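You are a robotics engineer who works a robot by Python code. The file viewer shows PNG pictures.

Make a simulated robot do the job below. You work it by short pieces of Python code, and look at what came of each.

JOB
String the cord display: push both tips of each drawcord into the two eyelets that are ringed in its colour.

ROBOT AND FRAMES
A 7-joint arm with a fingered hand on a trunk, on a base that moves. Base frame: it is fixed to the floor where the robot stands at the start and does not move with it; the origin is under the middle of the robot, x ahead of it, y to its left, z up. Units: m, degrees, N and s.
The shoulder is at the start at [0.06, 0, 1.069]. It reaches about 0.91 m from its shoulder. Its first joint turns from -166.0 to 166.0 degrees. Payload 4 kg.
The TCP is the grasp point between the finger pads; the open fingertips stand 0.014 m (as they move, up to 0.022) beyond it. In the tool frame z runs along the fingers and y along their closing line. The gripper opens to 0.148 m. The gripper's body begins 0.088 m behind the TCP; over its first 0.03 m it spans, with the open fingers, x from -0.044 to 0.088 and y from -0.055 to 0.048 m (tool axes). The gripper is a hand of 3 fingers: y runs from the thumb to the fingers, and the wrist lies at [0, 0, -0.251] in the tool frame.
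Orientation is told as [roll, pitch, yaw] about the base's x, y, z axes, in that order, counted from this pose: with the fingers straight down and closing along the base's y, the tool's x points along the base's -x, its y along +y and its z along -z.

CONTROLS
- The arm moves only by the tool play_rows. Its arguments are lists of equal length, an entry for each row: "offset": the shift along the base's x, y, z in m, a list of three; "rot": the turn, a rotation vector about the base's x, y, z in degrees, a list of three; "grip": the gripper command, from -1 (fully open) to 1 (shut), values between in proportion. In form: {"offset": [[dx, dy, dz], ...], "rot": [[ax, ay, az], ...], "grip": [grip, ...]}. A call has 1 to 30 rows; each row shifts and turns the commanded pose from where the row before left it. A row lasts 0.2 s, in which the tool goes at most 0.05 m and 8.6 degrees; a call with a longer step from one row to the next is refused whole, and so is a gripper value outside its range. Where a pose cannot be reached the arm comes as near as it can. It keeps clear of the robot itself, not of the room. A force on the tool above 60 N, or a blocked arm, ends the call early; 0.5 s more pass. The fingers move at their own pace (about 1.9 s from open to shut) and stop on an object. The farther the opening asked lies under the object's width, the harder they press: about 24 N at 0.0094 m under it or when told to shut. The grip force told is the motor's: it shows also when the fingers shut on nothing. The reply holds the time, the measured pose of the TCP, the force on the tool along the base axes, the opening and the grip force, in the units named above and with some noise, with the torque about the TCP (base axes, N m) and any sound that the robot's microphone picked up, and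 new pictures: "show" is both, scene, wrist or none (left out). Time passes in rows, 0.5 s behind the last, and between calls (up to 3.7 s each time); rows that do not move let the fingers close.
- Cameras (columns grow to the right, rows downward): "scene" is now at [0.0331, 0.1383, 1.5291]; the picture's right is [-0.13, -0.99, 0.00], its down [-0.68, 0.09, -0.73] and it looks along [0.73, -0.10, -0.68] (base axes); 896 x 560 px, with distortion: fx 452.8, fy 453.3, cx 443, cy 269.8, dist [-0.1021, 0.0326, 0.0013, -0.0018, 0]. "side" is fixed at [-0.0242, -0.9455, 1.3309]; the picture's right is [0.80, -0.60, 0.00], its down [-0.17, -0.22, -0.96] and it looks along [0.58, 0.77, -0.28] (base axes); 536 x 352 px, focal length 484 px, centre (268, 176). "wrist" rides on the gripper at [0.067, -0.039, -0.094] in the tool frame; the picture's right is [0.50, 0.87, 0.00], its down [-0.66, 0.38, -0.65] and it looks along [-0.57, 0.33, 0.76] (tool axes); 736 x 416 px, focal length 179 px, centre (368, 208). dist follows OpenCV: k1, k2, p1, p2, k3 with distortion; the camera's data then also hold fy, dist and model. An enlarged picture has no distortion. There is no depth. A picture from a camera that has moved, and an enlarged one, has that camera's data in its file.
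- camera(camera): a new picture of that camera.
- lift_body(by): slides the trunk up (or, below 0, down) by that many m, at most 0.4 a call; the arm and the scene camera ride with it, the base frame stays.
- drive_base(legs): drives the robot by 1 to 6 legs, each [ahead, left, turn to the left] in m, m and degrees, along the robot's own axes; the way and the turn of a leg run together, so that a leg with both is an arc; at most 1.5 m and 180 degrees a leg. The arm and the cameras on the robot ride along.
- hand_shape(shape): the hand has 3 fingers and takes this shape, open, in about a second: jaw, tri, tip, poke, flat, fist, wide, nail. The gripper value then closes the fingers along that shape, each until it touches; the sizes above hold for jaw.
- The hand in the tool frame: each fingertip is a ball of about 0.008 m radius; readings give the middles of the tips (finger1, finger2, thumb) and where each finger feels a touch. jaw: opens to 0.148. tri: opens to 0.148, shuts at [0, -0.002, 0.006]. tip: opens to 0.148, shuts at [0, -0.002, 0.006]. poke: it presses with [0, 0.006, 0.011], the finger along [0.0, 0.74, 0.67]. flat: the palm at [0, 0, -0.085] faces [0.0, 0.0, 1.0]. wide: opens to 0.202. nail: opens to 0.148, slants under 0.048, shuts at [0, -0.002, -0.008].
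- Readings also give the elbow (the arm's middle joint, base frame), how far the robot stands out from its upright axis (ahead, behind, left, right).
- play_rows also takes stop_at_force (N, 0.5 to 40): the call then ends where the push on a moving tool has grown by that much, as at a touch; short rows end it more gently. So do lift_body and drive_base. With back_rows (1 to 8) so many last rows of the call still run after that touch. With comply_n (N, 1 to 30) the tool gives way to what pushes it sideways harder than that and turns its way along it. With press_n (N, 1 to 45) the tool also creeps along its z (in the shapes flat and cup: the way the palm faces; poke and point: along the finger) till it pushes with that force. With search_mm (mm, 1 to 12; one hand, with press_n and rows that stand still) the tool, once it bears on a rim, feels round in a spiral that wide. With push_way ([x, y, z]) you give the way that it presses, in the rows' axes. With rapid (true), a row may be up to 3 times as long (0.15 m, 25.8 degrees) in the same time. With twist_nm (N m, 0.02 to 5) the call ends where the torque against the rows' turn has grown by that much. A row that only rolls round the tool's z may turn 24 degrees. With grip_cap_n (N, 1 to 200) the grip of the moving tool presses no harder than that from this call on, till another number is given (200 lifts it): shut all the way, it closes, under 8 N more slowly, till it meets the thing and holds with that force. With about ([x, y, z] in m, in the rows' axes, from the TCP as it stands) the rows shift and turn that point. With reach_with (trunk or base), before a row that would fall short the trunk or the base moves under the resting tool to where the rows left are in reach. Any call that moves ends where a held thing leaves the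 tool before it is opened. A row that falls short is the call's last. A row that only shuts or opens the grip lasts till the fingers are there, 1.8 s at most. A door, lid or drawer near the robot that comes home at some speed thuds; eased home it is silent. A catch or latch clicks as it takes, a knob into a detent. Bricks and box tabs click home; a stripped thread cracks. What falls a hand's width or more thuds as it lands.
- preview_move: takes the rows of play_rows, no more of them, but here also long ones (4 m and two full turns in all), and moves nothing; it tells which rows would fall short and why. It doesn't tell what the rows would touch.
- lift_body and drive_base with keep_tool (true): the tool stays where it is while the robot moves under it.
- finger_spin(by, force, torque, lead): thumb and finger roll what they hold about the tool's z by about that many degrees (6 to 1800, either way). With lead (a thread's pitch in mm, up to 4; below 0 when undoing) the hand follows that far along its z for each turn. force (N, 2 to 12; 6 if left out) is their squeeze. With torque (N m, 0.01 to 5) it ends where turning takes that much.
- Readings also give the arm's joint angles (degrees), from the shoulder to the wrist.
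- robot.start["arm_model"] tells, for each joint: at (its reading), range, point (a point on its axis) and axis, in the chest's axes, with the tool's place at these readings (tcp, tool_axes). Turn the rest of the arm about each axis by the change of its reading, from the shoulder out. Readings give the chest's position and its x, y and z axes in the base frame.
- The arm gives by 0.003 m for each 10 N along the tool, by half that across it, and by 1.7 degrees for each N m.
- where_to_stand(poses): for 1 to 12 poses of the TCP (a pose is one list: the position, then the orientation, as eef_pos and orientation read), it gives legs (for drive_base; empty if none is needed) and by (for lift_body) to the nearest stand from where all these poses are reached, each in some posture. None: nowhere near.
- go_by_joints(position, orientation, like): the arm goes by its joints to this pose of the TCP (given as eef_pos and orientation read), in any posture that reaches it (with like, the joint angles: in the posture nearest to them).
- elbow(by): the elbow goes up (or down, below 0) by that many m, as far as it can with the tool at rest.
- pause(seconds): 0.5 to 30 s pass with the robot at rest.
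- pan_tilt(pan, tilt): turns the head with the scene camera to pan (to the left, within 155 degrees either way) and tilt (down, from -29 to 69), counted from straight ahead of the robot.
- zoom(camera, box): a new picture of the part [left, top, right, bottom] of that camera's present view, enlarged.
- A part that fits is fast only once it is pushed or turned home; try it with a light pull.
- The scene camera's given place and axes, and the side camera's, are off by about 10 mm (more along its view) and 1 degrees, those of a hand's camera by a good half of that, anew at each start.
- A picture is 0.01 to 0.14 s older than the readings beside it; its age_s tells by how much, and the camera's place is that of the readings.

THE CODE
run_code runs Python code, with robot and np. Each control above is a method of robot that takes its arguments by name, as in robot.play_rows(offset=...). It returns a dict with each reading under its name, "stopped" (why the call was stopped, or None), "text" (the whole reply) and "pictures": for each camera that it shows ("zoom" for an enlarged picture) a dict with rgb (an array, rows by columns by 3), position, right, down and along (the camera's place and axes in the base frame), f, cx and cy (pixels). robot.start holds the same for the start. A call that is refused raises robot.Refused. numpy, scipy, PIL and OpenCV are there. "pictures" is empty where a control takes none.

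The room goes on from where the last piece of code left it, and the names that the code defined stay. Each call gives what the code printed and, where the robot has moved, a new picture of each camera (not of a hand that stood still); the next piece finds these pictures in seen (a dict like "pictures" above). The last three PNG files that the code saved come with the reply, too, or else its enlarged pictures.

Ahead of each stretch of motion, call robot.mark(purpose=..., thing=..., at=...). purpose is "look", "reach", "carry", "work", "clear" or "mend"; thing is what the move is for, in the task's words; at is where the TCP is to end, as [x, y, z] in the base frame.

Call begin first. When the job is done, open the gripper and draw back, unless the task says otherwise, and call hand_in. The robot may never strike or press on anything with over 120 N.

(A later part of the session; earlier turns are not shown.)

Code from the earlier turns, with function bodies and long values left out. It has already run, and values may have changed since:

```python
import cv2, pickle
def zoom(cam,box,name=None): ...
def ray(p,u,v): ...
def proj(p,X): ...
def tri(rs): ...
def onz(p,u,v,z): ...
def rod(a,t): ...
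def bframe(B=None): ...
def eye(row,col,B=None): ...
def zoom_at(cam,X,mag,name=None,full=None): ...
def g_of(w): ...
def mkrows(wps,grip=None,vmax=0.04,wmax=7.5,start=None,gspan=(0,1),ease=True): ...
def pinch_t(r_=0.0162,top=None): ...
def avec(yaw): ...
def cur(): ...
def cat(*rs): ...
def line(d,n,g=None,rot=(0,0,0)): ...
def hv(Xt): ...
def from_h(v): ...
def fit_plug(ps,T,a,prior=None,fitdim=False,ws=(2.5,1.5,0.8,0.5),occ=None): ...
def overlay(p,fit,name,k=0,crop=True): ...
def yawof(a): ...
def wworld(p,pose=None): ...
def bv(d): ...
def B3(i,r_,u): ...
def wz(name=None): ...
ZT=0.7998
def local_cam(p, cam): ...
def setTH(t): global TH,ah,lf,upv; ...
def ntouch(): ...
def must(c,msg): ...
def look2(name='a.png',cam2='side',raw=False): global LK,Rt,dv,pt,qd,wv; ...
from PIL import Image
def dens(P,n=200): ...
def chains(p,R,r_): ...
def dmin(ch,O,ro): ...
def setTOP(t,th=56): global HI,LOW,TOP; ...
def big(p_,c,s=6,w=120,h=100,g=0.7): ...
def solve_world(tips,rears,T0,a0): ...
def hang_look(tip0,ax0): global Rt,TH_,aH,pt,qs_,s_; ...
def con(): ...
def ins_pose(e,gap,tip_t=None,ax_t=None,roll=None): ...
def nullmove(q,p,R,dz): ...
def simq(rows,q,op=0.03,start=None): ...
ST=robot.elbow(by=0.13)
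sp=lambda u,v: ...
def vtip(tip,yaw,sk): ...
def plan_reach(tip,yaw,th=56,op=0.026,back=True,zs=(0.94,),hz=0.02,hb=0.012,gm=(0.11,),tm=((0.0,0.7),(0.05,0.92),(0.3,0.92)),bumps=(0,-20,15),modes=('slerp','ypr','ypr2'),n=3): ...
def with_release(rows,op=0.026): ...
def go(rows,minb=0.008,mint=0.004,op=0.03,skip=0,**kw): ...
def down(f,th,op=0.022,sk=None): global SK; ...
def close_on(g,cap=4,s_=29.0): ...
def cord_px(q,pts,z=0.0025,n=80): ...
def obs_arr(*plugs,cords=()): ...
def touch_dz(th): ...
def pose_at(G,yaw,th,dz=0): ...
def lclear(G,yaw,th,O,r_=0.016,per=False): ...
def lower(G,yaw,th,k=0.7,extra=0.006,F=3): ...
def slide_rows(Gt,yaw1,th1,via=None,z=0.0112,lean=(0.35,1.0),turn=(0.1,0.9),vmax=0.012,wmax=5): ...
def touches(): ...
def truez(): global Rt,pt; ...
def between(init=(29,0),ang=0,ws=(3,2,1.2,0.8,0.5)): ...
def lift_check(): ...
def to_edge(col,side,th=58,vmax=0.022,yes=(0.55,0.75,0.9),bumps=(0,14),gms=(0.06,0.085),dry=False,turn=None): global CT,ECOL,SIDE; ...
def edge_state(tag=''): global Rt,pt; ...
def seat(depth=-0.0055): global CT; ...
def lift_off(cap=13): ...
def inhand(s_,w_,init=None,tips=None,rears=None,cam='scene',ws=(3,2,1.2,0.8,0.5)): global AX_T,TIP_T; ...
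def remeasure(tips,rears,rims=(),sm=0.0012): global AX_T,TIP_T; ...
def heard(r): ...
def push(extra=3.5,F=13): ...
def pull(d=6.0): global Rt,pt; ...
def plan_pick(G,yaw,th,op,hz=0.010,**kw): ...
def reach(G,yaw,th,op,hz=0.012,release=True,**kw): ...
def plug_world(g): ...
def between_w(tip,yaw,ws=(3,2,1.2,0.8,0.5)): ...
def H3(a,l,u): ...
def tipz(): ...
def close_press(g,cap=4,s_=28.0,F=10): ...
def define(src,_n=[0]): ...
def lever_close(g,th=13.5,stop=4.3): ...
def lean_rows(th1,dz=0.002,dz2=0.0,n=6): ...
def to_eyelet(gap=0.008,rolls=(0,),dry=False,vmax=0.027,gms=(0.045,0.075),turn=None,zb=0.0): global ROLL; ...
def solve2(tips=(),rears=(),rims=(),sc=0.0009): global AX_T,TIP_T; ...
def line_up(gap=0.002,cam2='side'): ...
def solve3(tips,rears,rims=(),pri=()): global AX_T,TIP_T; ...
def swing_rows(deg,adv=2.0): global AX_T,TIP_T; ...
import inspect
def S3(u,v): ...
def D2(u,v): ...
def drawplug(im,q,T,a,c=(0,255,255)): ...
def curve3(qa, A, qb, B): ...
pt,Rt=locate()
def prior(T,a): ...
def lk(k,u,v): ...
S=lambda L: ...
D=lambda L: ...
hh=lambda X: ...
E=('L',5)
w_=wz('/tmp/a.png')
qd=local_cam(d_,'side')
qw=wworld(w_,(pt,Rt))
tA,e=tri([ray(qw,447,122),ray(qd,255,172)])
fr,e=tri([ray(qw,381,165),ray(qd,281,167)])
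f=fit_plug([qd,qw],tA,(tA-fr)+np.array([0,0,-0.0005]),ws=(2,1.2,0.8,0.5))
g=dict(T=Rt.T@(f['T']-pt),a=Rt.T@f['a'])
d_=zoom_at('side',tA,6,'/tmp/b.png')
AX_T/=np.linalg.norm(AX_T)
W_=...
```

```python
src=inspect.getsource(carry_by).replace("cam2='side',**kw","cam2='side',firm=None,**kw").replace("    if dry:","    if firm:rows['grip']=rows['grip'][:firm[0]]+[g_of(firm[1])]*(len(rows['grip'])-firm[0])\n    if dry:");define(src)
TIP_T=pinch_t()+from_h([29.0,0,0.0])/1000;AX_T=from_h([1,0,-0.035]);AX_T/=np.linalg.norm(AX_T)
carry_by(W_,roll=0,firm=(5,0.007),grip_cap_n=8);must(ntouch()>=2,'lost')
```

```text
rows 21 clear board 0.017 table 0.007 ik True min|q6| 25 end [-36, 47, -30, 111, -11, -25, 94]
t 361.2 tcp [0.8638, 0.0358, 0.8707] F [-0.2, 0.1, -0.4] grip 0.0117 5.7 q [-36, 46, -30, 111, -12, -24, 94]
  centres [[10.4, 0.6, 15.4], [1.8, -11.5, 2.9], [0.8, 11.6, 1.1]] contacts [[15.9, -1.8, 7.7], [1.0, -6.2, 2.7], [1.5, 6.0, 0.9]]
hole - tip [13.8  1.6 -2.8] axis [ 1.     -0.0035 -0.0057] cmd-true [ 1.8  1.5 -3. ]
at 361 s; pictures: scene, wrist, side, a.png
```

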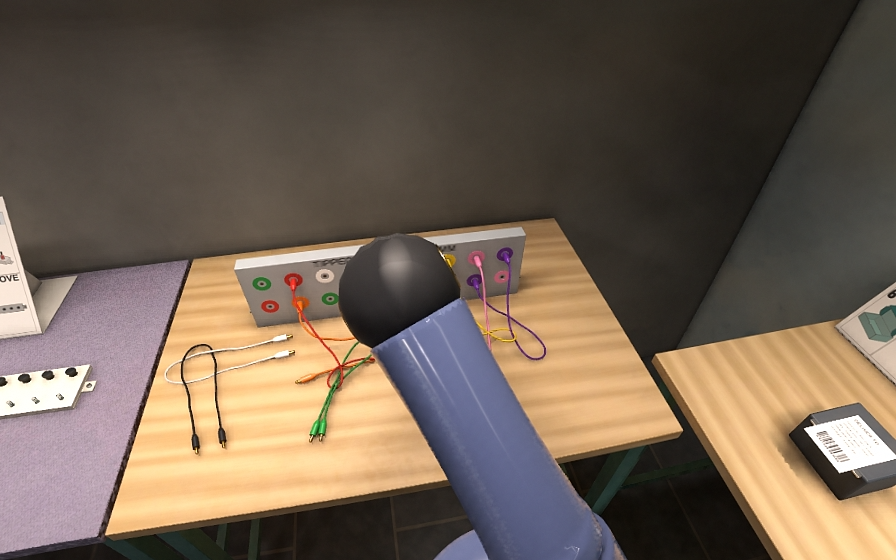

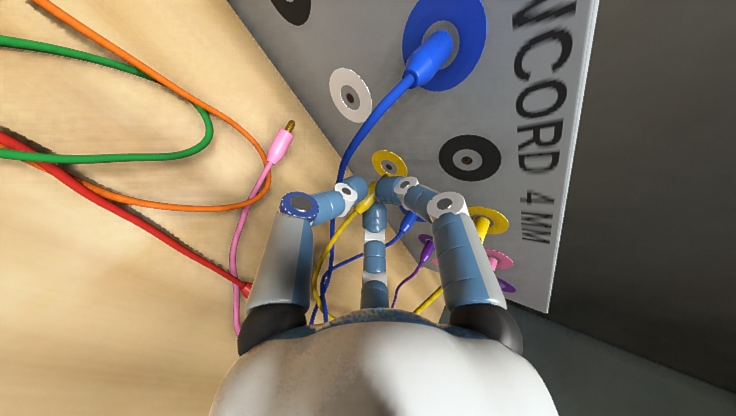

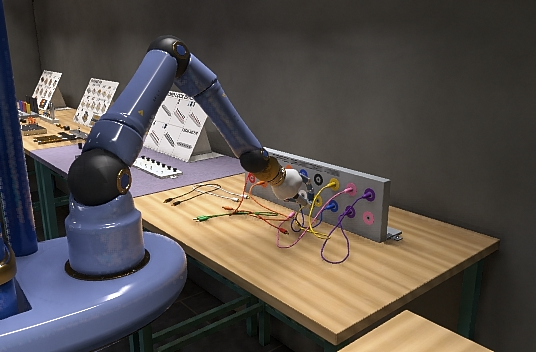

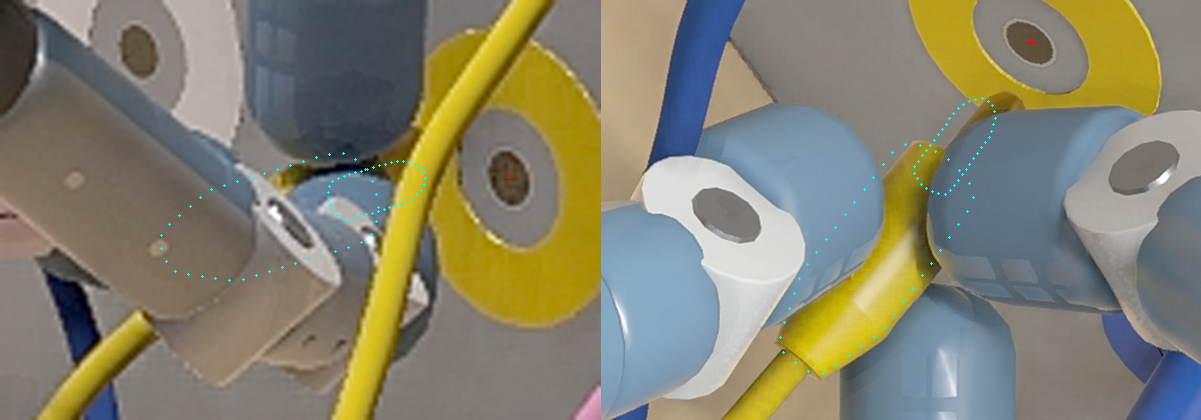

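```python
remeasure2([(1,1013,97)],[(1,797,359)]);line_up(0.002)
```

```text
tip [28.5  1.9  6.1] out 27.5 axis [0.6758 0.3213 0.6634] off z 48.4 yaw 3.4 pitch 8.3 sd [0.58 0.42 0.87 0.08 0.02] res 1.6
  hole-tip [14.6  3.5 -8.9] axis [ 0.9828 -0.0627  0.1739]
t 362.6 tcp [0.8786, 0.0351, 0.864] F [-1.0, -0.1, 0.2] grip 0.0116 5.6 q [-28, 45, -21, 101, -18, -5, 97]
  centres [[11.0, 0.4, 14.8], [1.8, -11.5, 2.9], [0.8, 11.6, 1.1]] contacts [[16.5, -2.6, 7.9], [1.3, -6.9, 1.6], [1.8, 5.0, -0.1]]
hole - tip [0.6 0.1 1.8] axis [ 1.     -0.0056  0.005 ] cmd-true [ 0.4  1.5 -1. ]
at 363 s; pictures: scene, wrist, side, a.png
```

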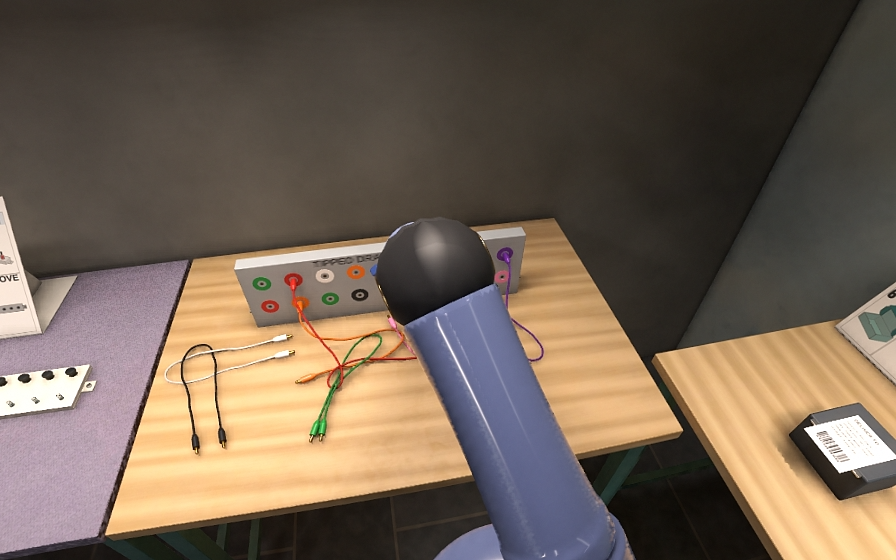

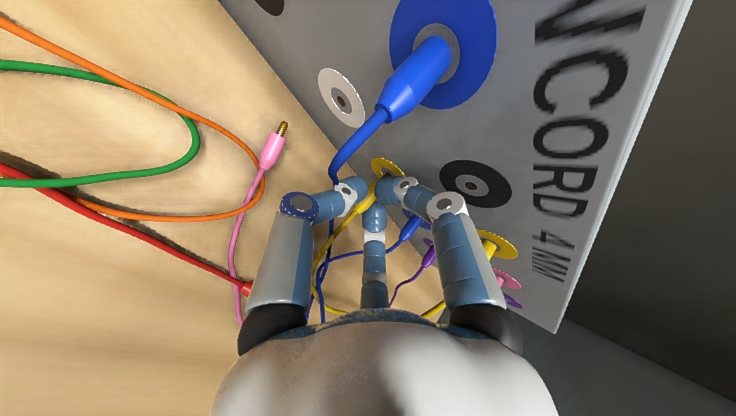

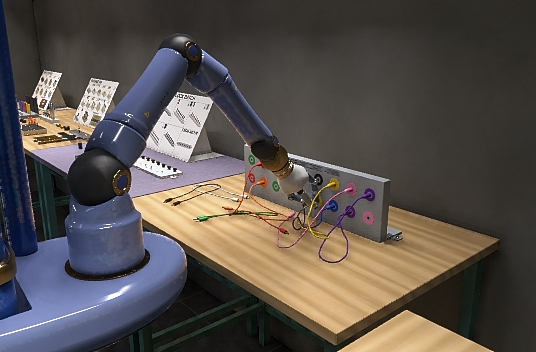

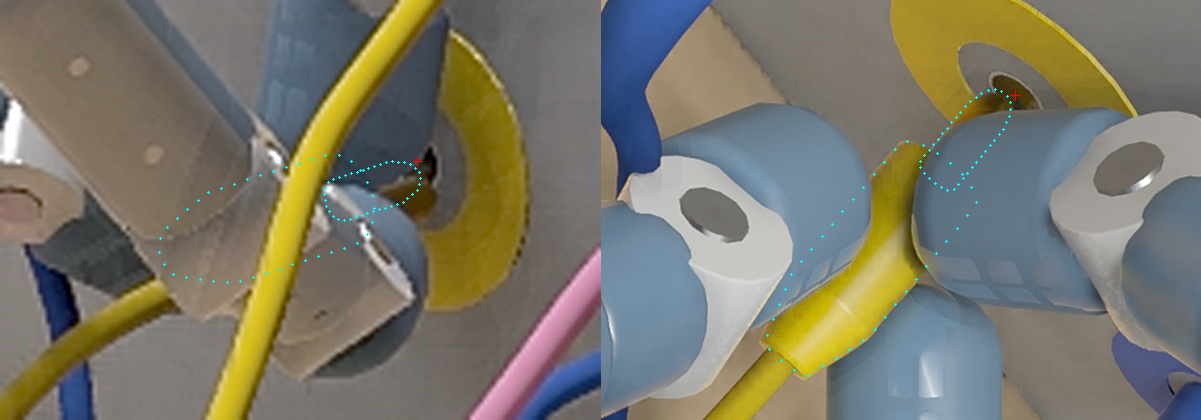

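```python
remeasure2([(0,434,196),(1,1005,98)],[(1,783,359)])
```

```text
tip [29.5  0.3  4.7] out 28.3 axis [0.6581 0.3413 0.6711] off z 47.8 yaw 1.9 pitch 7.8 sd [0.33 0.3  0.45 0.06 0.02] res 1.6
  hole-tip [-0.2 -1.5  3.3] axis [ 0.9998  0.0208 -0.0039]
at 363 s; pictures: none, as the robot has not moved
```

```python
define('''
def aim(gap=0.002,tilt=None,offmax=42.0,cam2='side',k=1.0):
    # bring the pin end before the hole; the tip may point up a little so the hand is not too steep
    n,rv,u=bframe();off=np.degrees(np.arccos(AX_T[2]));t=np.radians(np.clip(off-offmax,0,6) if tilt is None else tilt);a=n*np.cos(t)+u*np.sin(t)
    p,R=cur();a0=Rt@AX_T;kx=np.cross(a0,a);s=np.linalg.norm(kx);dR=rod(kx/s,np.arcsin(s)) if s>0.012 else np.eye(3)
    T=p+R@TIP_T+(eye(*E)-gap*n-pt-Rt@TIP_T)*k;R2=dR@R
    robot.mark(purpose='work',thing=COL+' drawcord tip into its eyelet',at=(T+n*(gap+0.0125)-R2@TIP_T).tolist())
    play(mkrows([(T-R2@TIP_T,R2)],vmax=0.008,wmax=4));con();look2('/tmp/a.png',cam2)
''')
aim(0.0025)
```

```text
t 363.7 tcp [0.877, 0.0365, 0.8656] F [-0.8, 0.1, 0.0] grip 0.0116 5.6 q [-34, 47, -28, 106, -14, -16, 96]
  centres [[11.0, 0.4, 14.8], [1.8, -11.5, 2.9], [0.8, 11.6, 1.1]] contacts [[16.6, -2.4, 8.0], [1.9, -6.1, 1.0], [1.3, 5.1, -0.1]]
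hole - tip [ 1.5 -1.   0.1] axis [0.995  0.0023 0.0994] cmd-true [-0.7  0.5 -1. ]
at 364 s; pictures: scene, wrist, side, a.png
```

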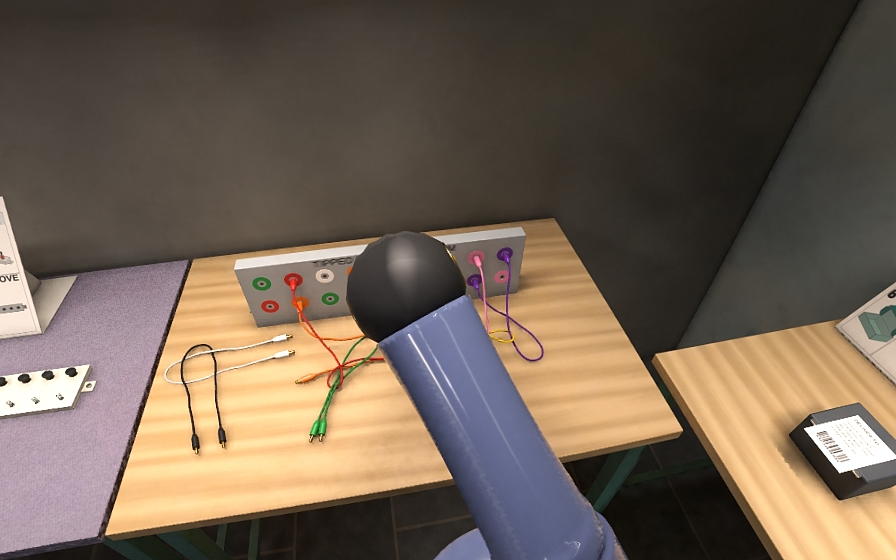

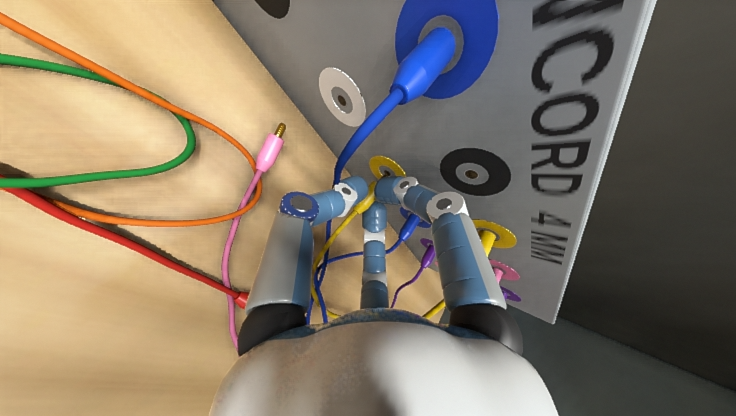

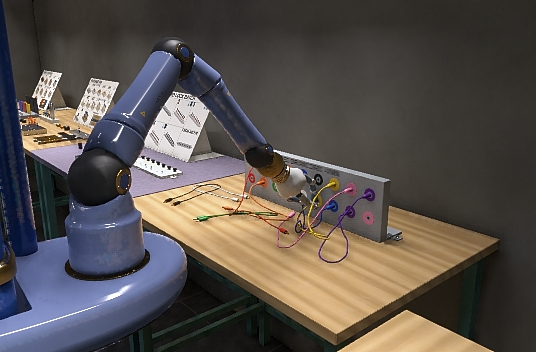

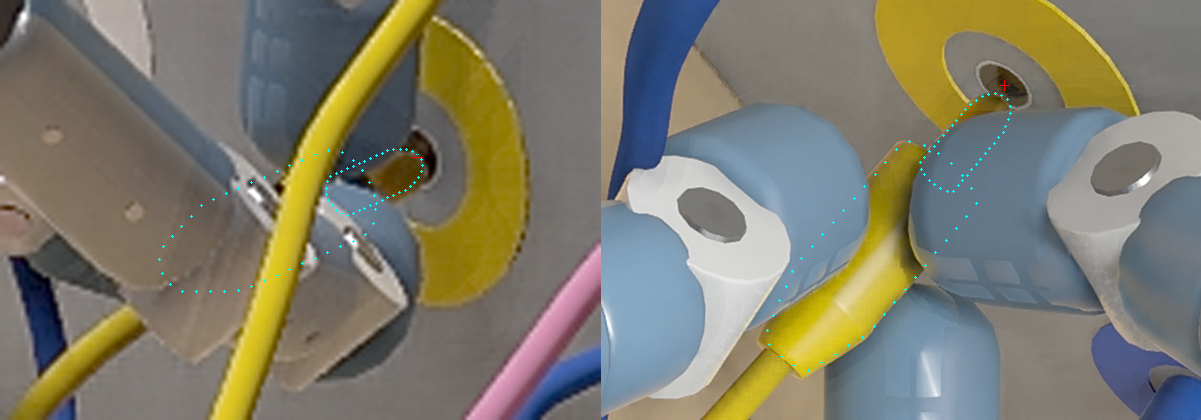

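```python
define('''
def feed(depth=7.5,F=6,swing=5.0,k=0.85,cam2='side'):
    global TIP_T,AX_T
    n,rv,u=bframe();d=bv(eye(*E)-pt-Rt@TIP_T);a=Rt@AX_T;p,R=cur();c=TIP_T-AX_T*0.0285;G0=p+R@c;up=a[2]*28.5;sd=(a@rv)*28.5
    g0=max(d[0]-1,0);w=[(G0+B3(g0,d[1]*k,d[2]*k),0),(G0+B3(d[0]+2,d[1]*k,d[2]*k+0.15*up),0),(G0+B3(d[0]+5,d[1]*k+0.4*sd,d[2]*k+0.5*up),0.45),(G0+B3(d[0]+depth,d[1]*k+0.7*sd,d[2]*k+0.75*up),0.85),(G0+B3(d[0]+depth+1.5,d[1]*k+0.7*sd,d[2]*k+0.8*up),1)]
    P=[(p,R)]
    for G_,t in w:
        Rw=rod(rv,np.radians(swing*t))@R;P.append((G_-Rw@c,Rw))
    rows=dict(offset=[(P[i+1][0]-P[i][0]).tolist() for i in range(5)],rot=[Rot.from_matrix(P[i+1][1]@P[i][1].T).as_rotvec(degrees=True).tolist() for i in range(5)],grip=[GR]*5)
    r=play(rows,stop_at_force=F);con();print('  force',fb(),heard(r));p2,R2=locate();C=p2+R2@c;a2=eye(*E)+n*0.003-C;a2/=np.linalg.norm(a2);AX_T=R2.T@a2;TIP_T=c+AX_T*0.0285;look2('/tmp/a.png',cam2)
''')
print(rod(bframe()[1],0.1)@bframe()[0]);must((rod(bframe()[1],0.1)@bframe()[0])[2]>0,'sign');feed()
```

```text
[0.9932 0.0603 0.0998]
t 365.2 tcp [0.8867, 0.0393, 0.8676] F [-1.7, -0.8, -0.1] grip 0.0081 2.9 q [-38, 50, -33, 107, -10, -23, 98]
  centres [[8.9, -0.2, 13.8], [1.0, -7.7, 3.3], [1.8, 8.0, 3.6]] contacts [[5.4, -3.9, 0.2], [5.1, 5.4, -2.6]]
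  force [-1.7  0.7 -0.1] []
hole - tip [-8.5 -0.1 -0.1] axis [0.9999 0.0119 0.0101] cmd-true [ 0.   0.9 -1.4]
at 365 s; pictures: scene, wrist, side, a.png
```

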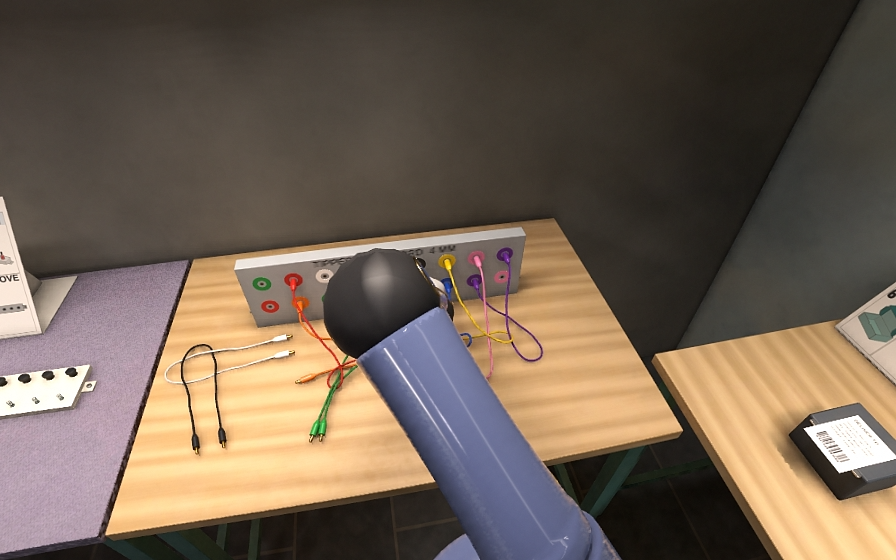

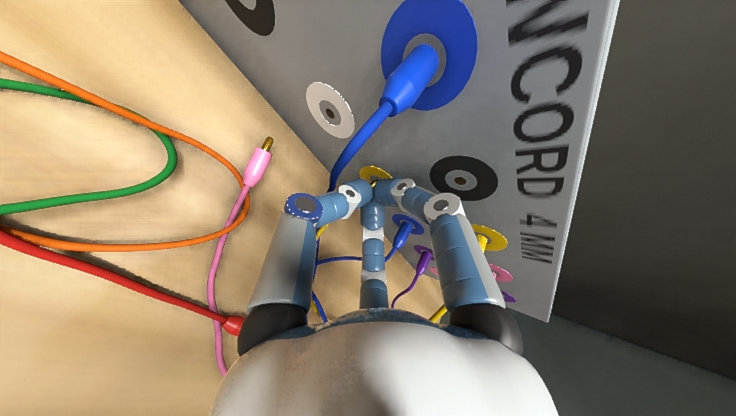

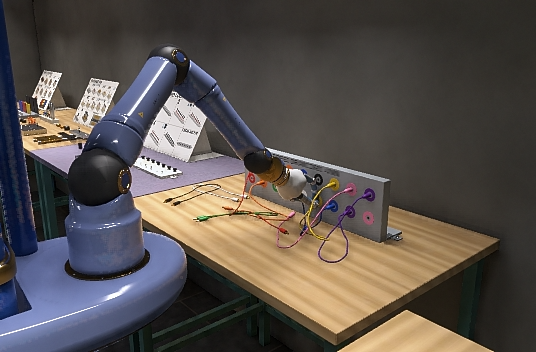

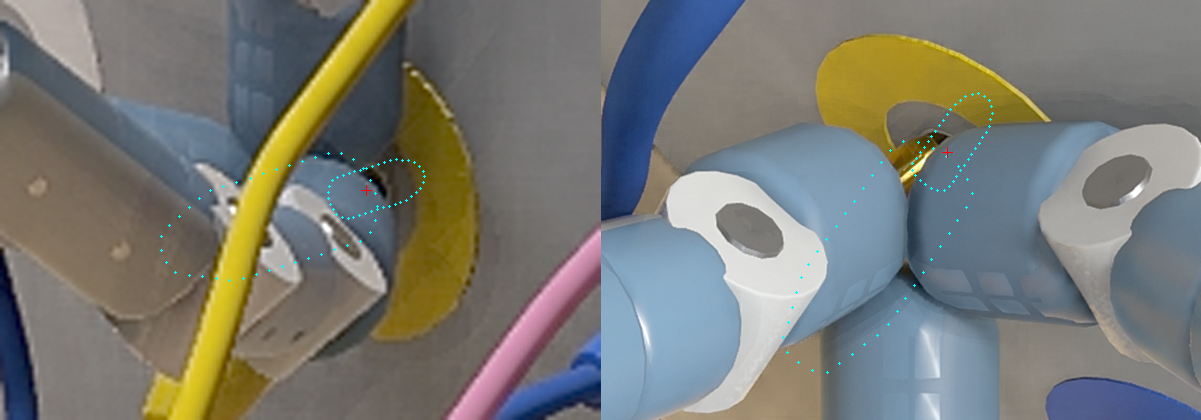

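```python
d_=zoom_at('side',eye(*E)-B3(25,0,12),6);qd=local_cam(d_,'side');Image.fromarray(big(d_,proj(qd,eye(*E)-B3(25,0,18))[0],4,260,200)).save('/tmp/b.png')
w_=zoom('wrist',[280,160,403,230]);qw=wworld(w_,(pt,Rt));Image.fromarray(w_['rgb']).save('/tmp/a.png')
print([bv(pt+Rt@np.array(x)-eye(*E)) for x in ST['fingertips']],[bv(pt+Rt@x-eye(*E)) for x in touches()])
```

```text
origin 138 87 4
[array([-13.1,  -0.5,  13.1]), array([-20.8,   6.7,   2.2]), array([-19.3,  -8.9,   2.5])] [array([-16.1,   3.1,  -0.7]), array([-15.8,  -6.2,  -3.5])]
at 365 s; pictures: b.png, a.png
```

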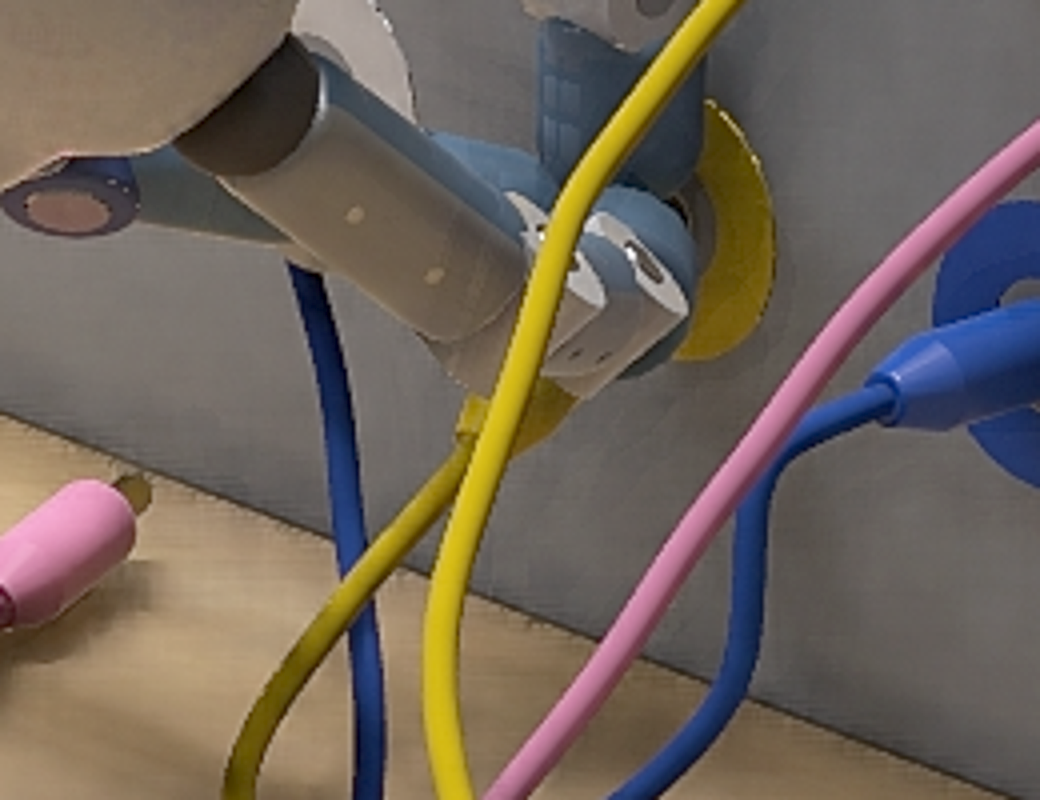

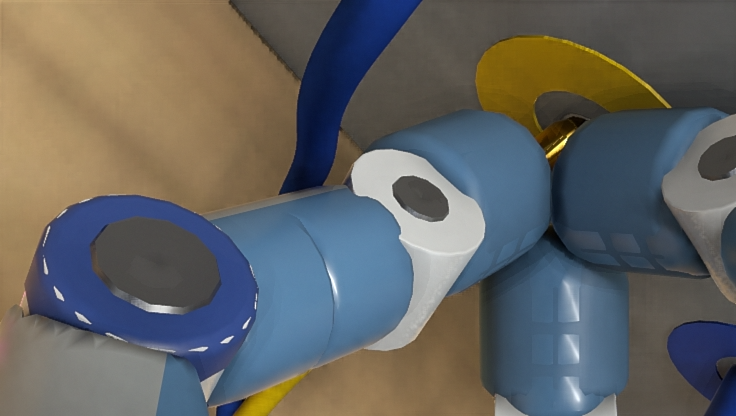

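```python
n_,rv_,u_=bframe();c_=np.array([0,0,0.006]);p,R=cur();zt=n_*np.cos(np.radians(22))-u_*np.sin(np.radians(22));k=np.cross(Rt[:,2],zt);dR=rod(k/np.linalg.norm(k),np.arccos(Rt[:,2]@zt));R2=dR@R
G1=eye(*E)+B3(-23,-0.5,-10.5)+(p-pt)*0.6;p1=p+B3(-3.5,0,0.5)
rows=cat(line(B3(-1.5,0,0.5),1,g_of(0.014)),line(B3(-2,0,0),1,g_of(0.02)),mkrows([(G1-R2@c_,R2)],start=(p1,R),vmax=0.007,wmax=6));rows['grip'][2:]=[g_of(0.025)]*(len(rows['grip'])-2)
robot.mark(purpose='mend',thing='yellow drawcord tip, hanging in its eyelet',at=(G1-R2@c_).tolist())
go(rows,minb=-0.012,mint=0.004,op=0.025);a1=B3(0.866,0,0.5)*1000;TIP_T,AX_T=R2.T@(eye(*E)+a1*0.002-(G1-R2@c_)),R2.T@a1;look2('/tmp/a.png')
d_=zoom_at('side',eye(*E)-B3(35,0,25),5,'/tmp/b.png')
```

```text
rows 6 clear board -0.005 table 0.026 ik True min|q6| 23 end [-45, 62, -39, 112, 7, -48, 96]
t 366.9 tcp [0.8777, 0.0376, 0.8503] F [-0.5, -0.3, 1.5] grip 0.0247 0.1 q [-44, 62, -38, 112, 6, -48, 95]
hole - tip [-1.3  1.4 -1.6] axis [ 0.8677 -0.008   0.4969] cmd-true [ 0.5  1.2 -0.7]
at 368 s; pictures: scene, wrist, side, a.png, b.png
```

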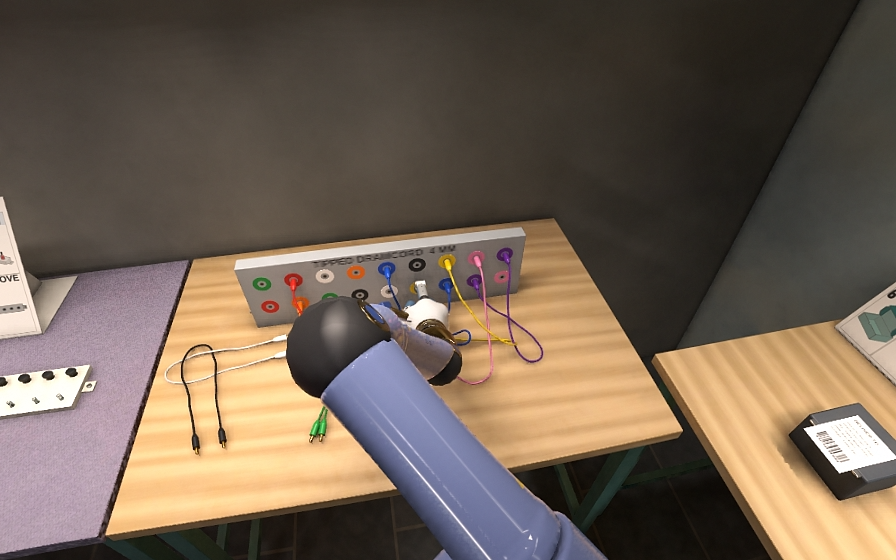

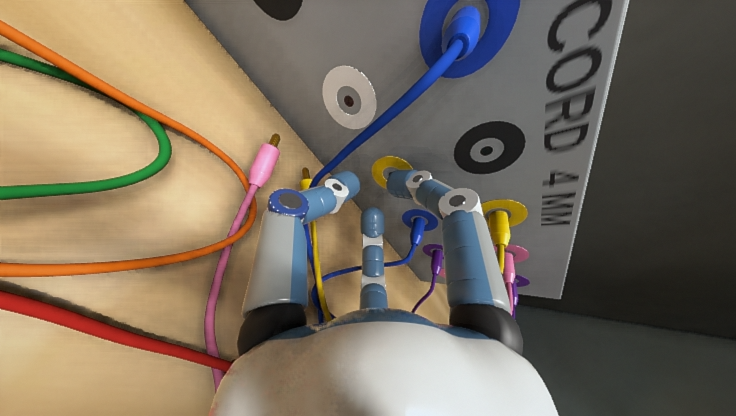

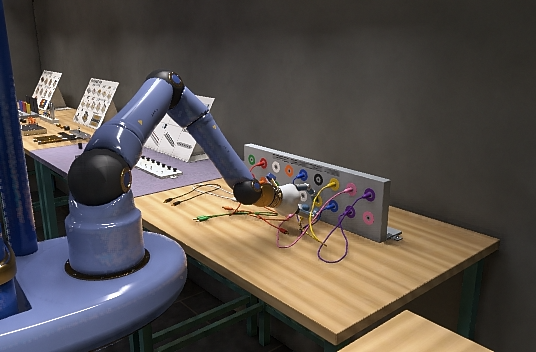

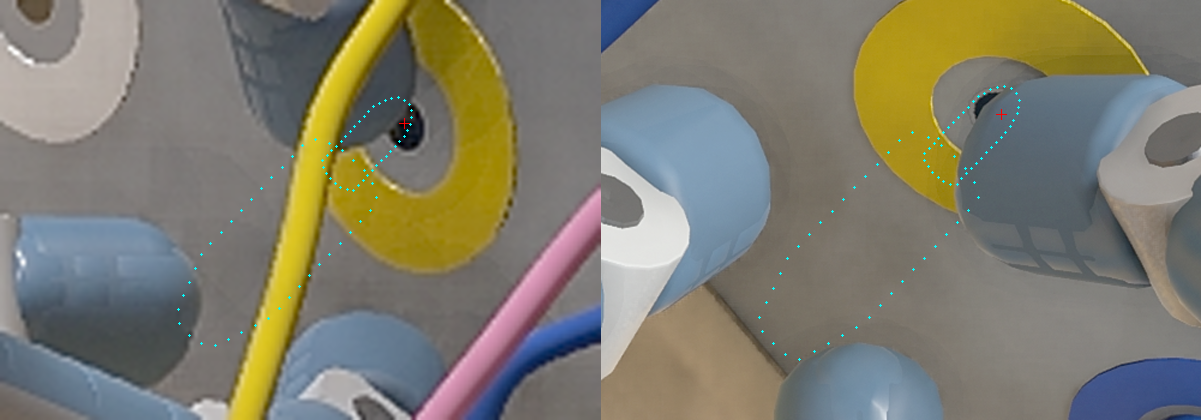

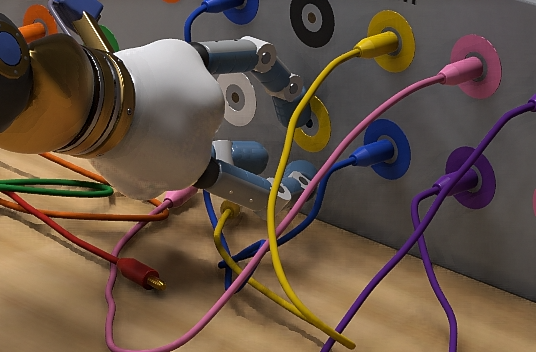

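```python
setTH(42);W_=[wp(0.866,0.036,0.868,5,60),wp(0.84,0.045,0.888,15,48),wp(0.825,0.05,0.888,22,43)]
robot.mark(purpose='mend',thing='yellow drawcord tip, fallen at the board',at=W_[-1][0].tolist())
rows=mkrows(W_,grip=g_of(0.014),vmax=0.025,wmax=7);go(rows,minb=-0.004,op=0.02,grip_cap_n=5);truez()
w_=zoom('wrist',[250,130,434,234],'/tmp/a.png');d_=zoom_at('side',np.array([0.85,0.06,0.825]),6,'/tmp/b.png')
```

```text
rows 6 clear board 0.011 table 0.040 ik True min|q6| 20 end [-21, 35, -18, 113, -60, -20, 115]
t 369.6 tcp [0.826, 0.0501, 0.898] F [0.6, -1.0, 0.3] grip 0.0161 4.8 q [-22, 34, -18, 113, -61, -20, 115]
  true z of tips [104.8, 90.9, 90.5] contacts [] cmd-true [ 0.1 -0.1 -0.9]
at 370 s; pictures: scene, wrist, side, a.png, b.png
```

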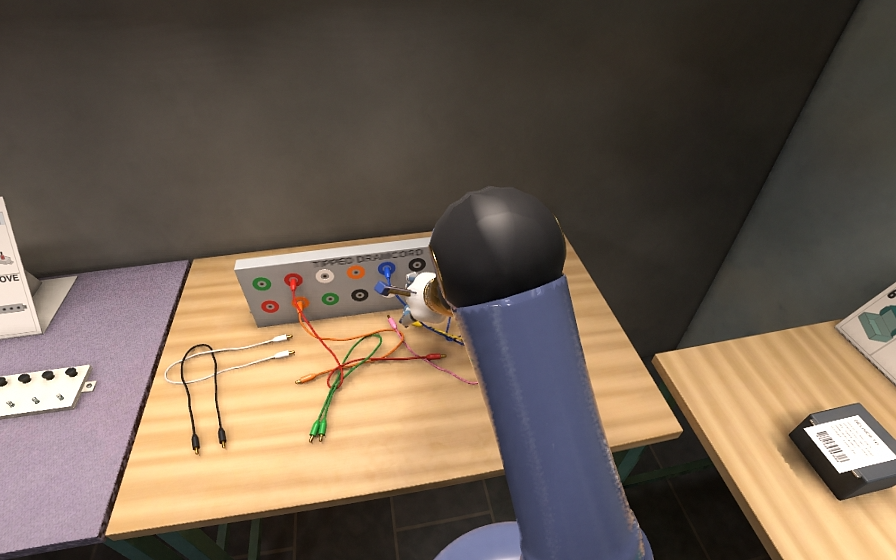

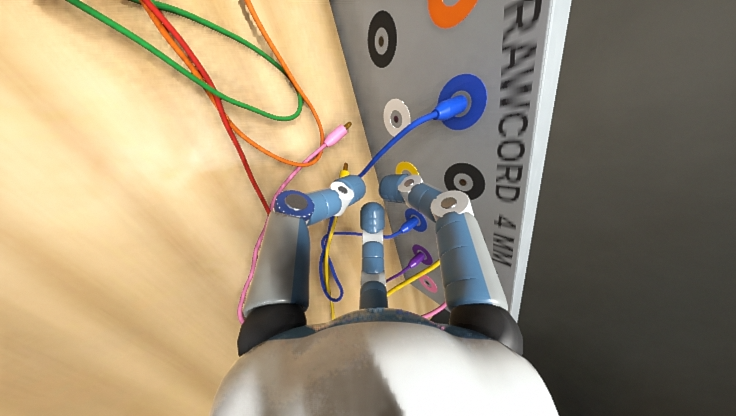

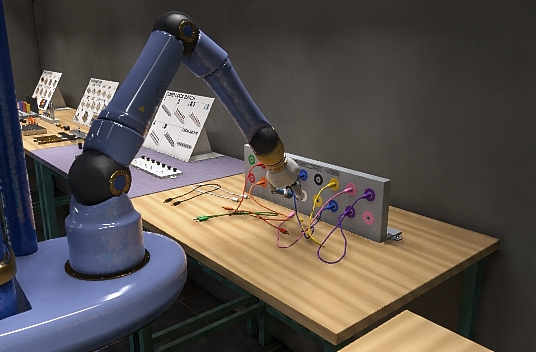

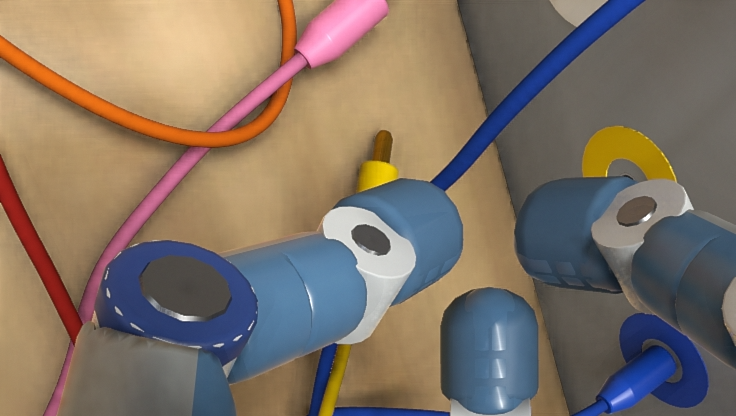

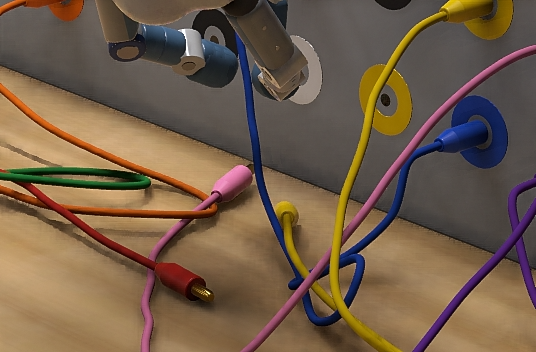

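```python
s_=zoom('scene',[360,280,509,373]);qs=local_cam(s_,'scene');Image.fromarray(big(s_,(420,290),3,400,280)).save('/tmp/a.png')
qd=local_cam(d_,'side');qw=wworld(w_,(pt,Rt));Image.fromarray(big(d_,(310,250),5,200,190)).save('/tmp/b.png')
```

```text
origin 220 150 3
origin 210 155 5
at 370 s; pictures: a.png, b.png
```

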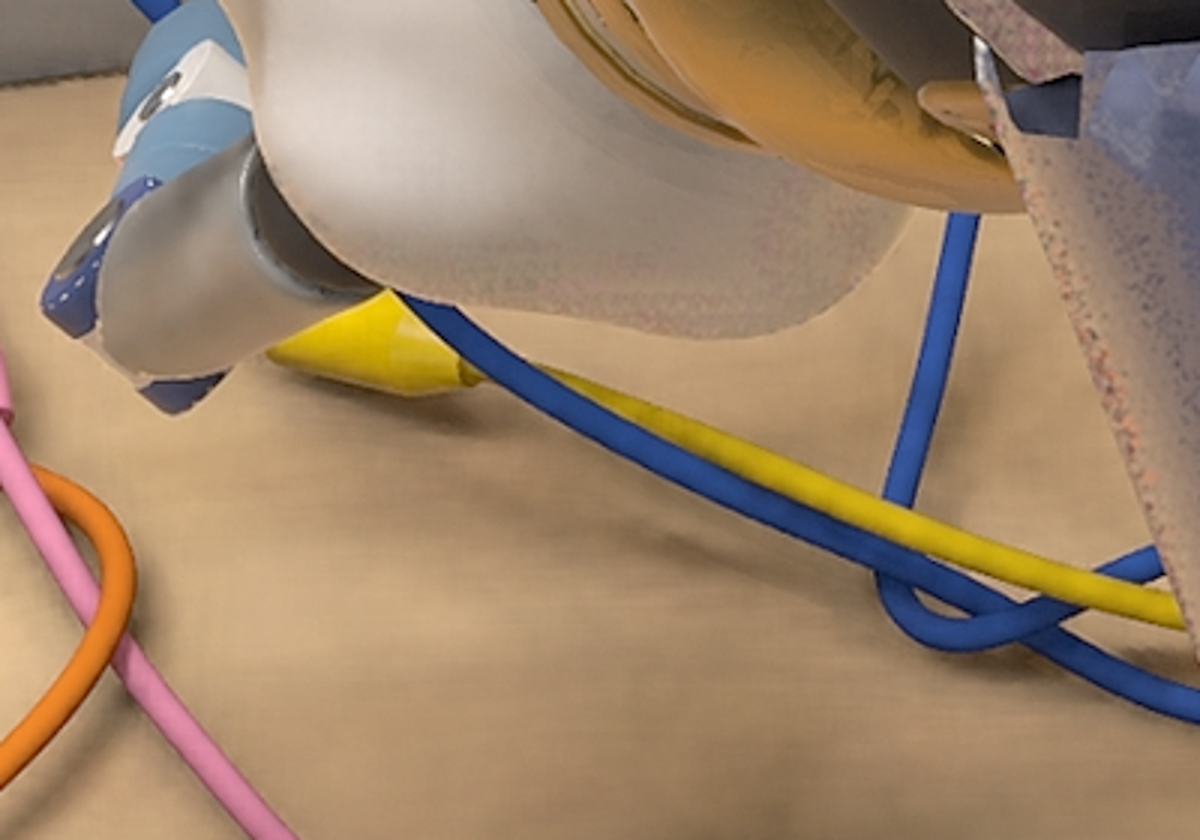

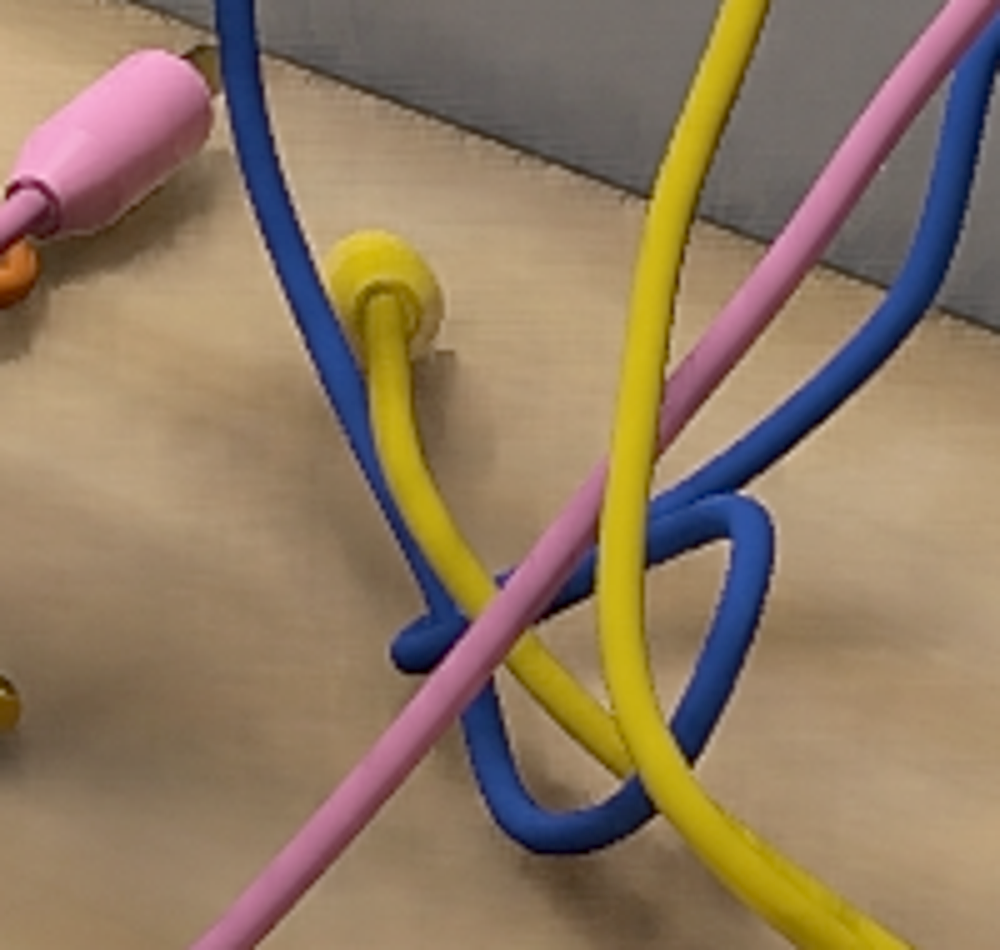

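```python
S=lambda L:[(220+u/3,150+v/3) for u,v in L];D=lambda L:[(210+u/5,155+v/5) for u,v in L]
rA,e=tri([ray(qs,*S([(472,365)])[0]),ray(qd,*D([(387,307)])[0])]);print('rear',rA,(rA[2]-ZT)*1000,e)
tA=onz(qw,384,132,ZT+0.004);print('tip',tA,np.linalg.norm(tA-rA),yawof(tA-rA))
YC=curve3(qs,S([(560,382),(640,418),(760,470),(900,525),(1050,580)]),qd,D([(387,307),(388,370),(400,450),(435,530),(490,615),(560,700),(625,765)]))
print('blue');BC=curve3(qs,S([(430,312),(520,378),(640,450),(760,505),(870,555)]),qd,D([(235,0),(240,100),(265,200),(310,310),(355,410),(400,520),(445,610),(480,700)]))
print([np.round(x,3) for x in (eye('L',5),eye('U',4))]);Image.fromarray(np.zeros((8,8,3),'uint8')).save('/tmp/a.png')
```

```text
rear [0.8415 0.0361 0.8134] 13.640287431068487 [np.float64(0.0005170535469078872), np.float64(0.0005170535469080573)]
tip [0.8641 0.0664 0.8038] 0.03899001921177372 53.38731258647841
   (406.66666666666663, 277.3333333333333) [0.8337 0.0266 0.8173] h 17.5 e 0.0
   (433.33333333333337, 289.33333333333337) [0.8263 0.018  0.8183] h 18.5 e 0.0
   (473.33333333333337, 306.66666666666663) [0.816  0.0053 0.8194] h 19.6 e 0.0
   (520.0, 325.0) [ 0.8049 -0.0095  0.8207] h 20.9 e 0.0
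   (570.0, 343.33333333333337) [ 0.7975 -0.0257  0.8175] h 17.7 e 0.0
blue
   (363.33333333333337, 254.0) [0.8273 0.0416 0.8389] h 39.1 e 0.0
   (393.33333333333337, 276.0) [0.8221 0.032  0.8322] h 32.4 e 0.0
   (433.33333333333337, 300.0) [0.8186 0.0188 0.8218] h 22.0 e 0.0
   (473.33333333333337, 318.33333333333337) [0.813  0.0056 0.8168] h 17.0 e 0.0
   (510.0, 335.0) [ 0.8075 -0.0064  0.8127] h 12.9 e 0.0
[array([0.907, 0.038, 0.859]), array([0.903, 0.1  , 0.924])]
at 370 s; pictures: a.png
```

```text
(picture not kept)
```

```python
G=rA-0.0135*avec(52);rt=avec(38-90)
W_=[wp(*(G+rt*0.012)[:2],ZT+0.062,33,42),wp(*(G+rt*0.016)[:2],ZT+0.036,38,42),wp(*(G+rt*0.008)[:2],ZT+0.0295,38,42),wp(*G[:2],ZT+0.0275,38,42)]
go(mkrows(W_,grip=g_of(0.011),vmax=0.014,wmax=6,gspan=(0,0.4)),op=0.012,grip_cap_n=5);truez()
w_=wz('/tmp/a.png');d_=zoom_at('side',G,6);Image.fromarray(big(d_,(268,176),5,220,170)).save('/tmp/b.png');print(hv(Rt.T@(rA-pt)),hv(Rt.T@(YC[0]-pt)))
```

```text
rows 8 clear board 0.020 table 0.018 ik True min|q6| 21 end [-10, 45, -15, 105, -77, -34, 111]
t 371.6 tcp [0.8347, 0.0268, 0.8377] F [0.6, 1.2, 1.6] grip 0.0112 0.1 q [-10, 45, -14, 105, -78, -33, 112]
  true z of tips [43.6, 29.6, 29.7] contacts [] cmd-true [-0.1 -0.1 -1.4]
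origin 158 91 5
[ 13.1   3.1 -15.3] [  1.    0.6 -11.4]
at 372 s; pictures: scene, wrist, side, a.png, b.png
```

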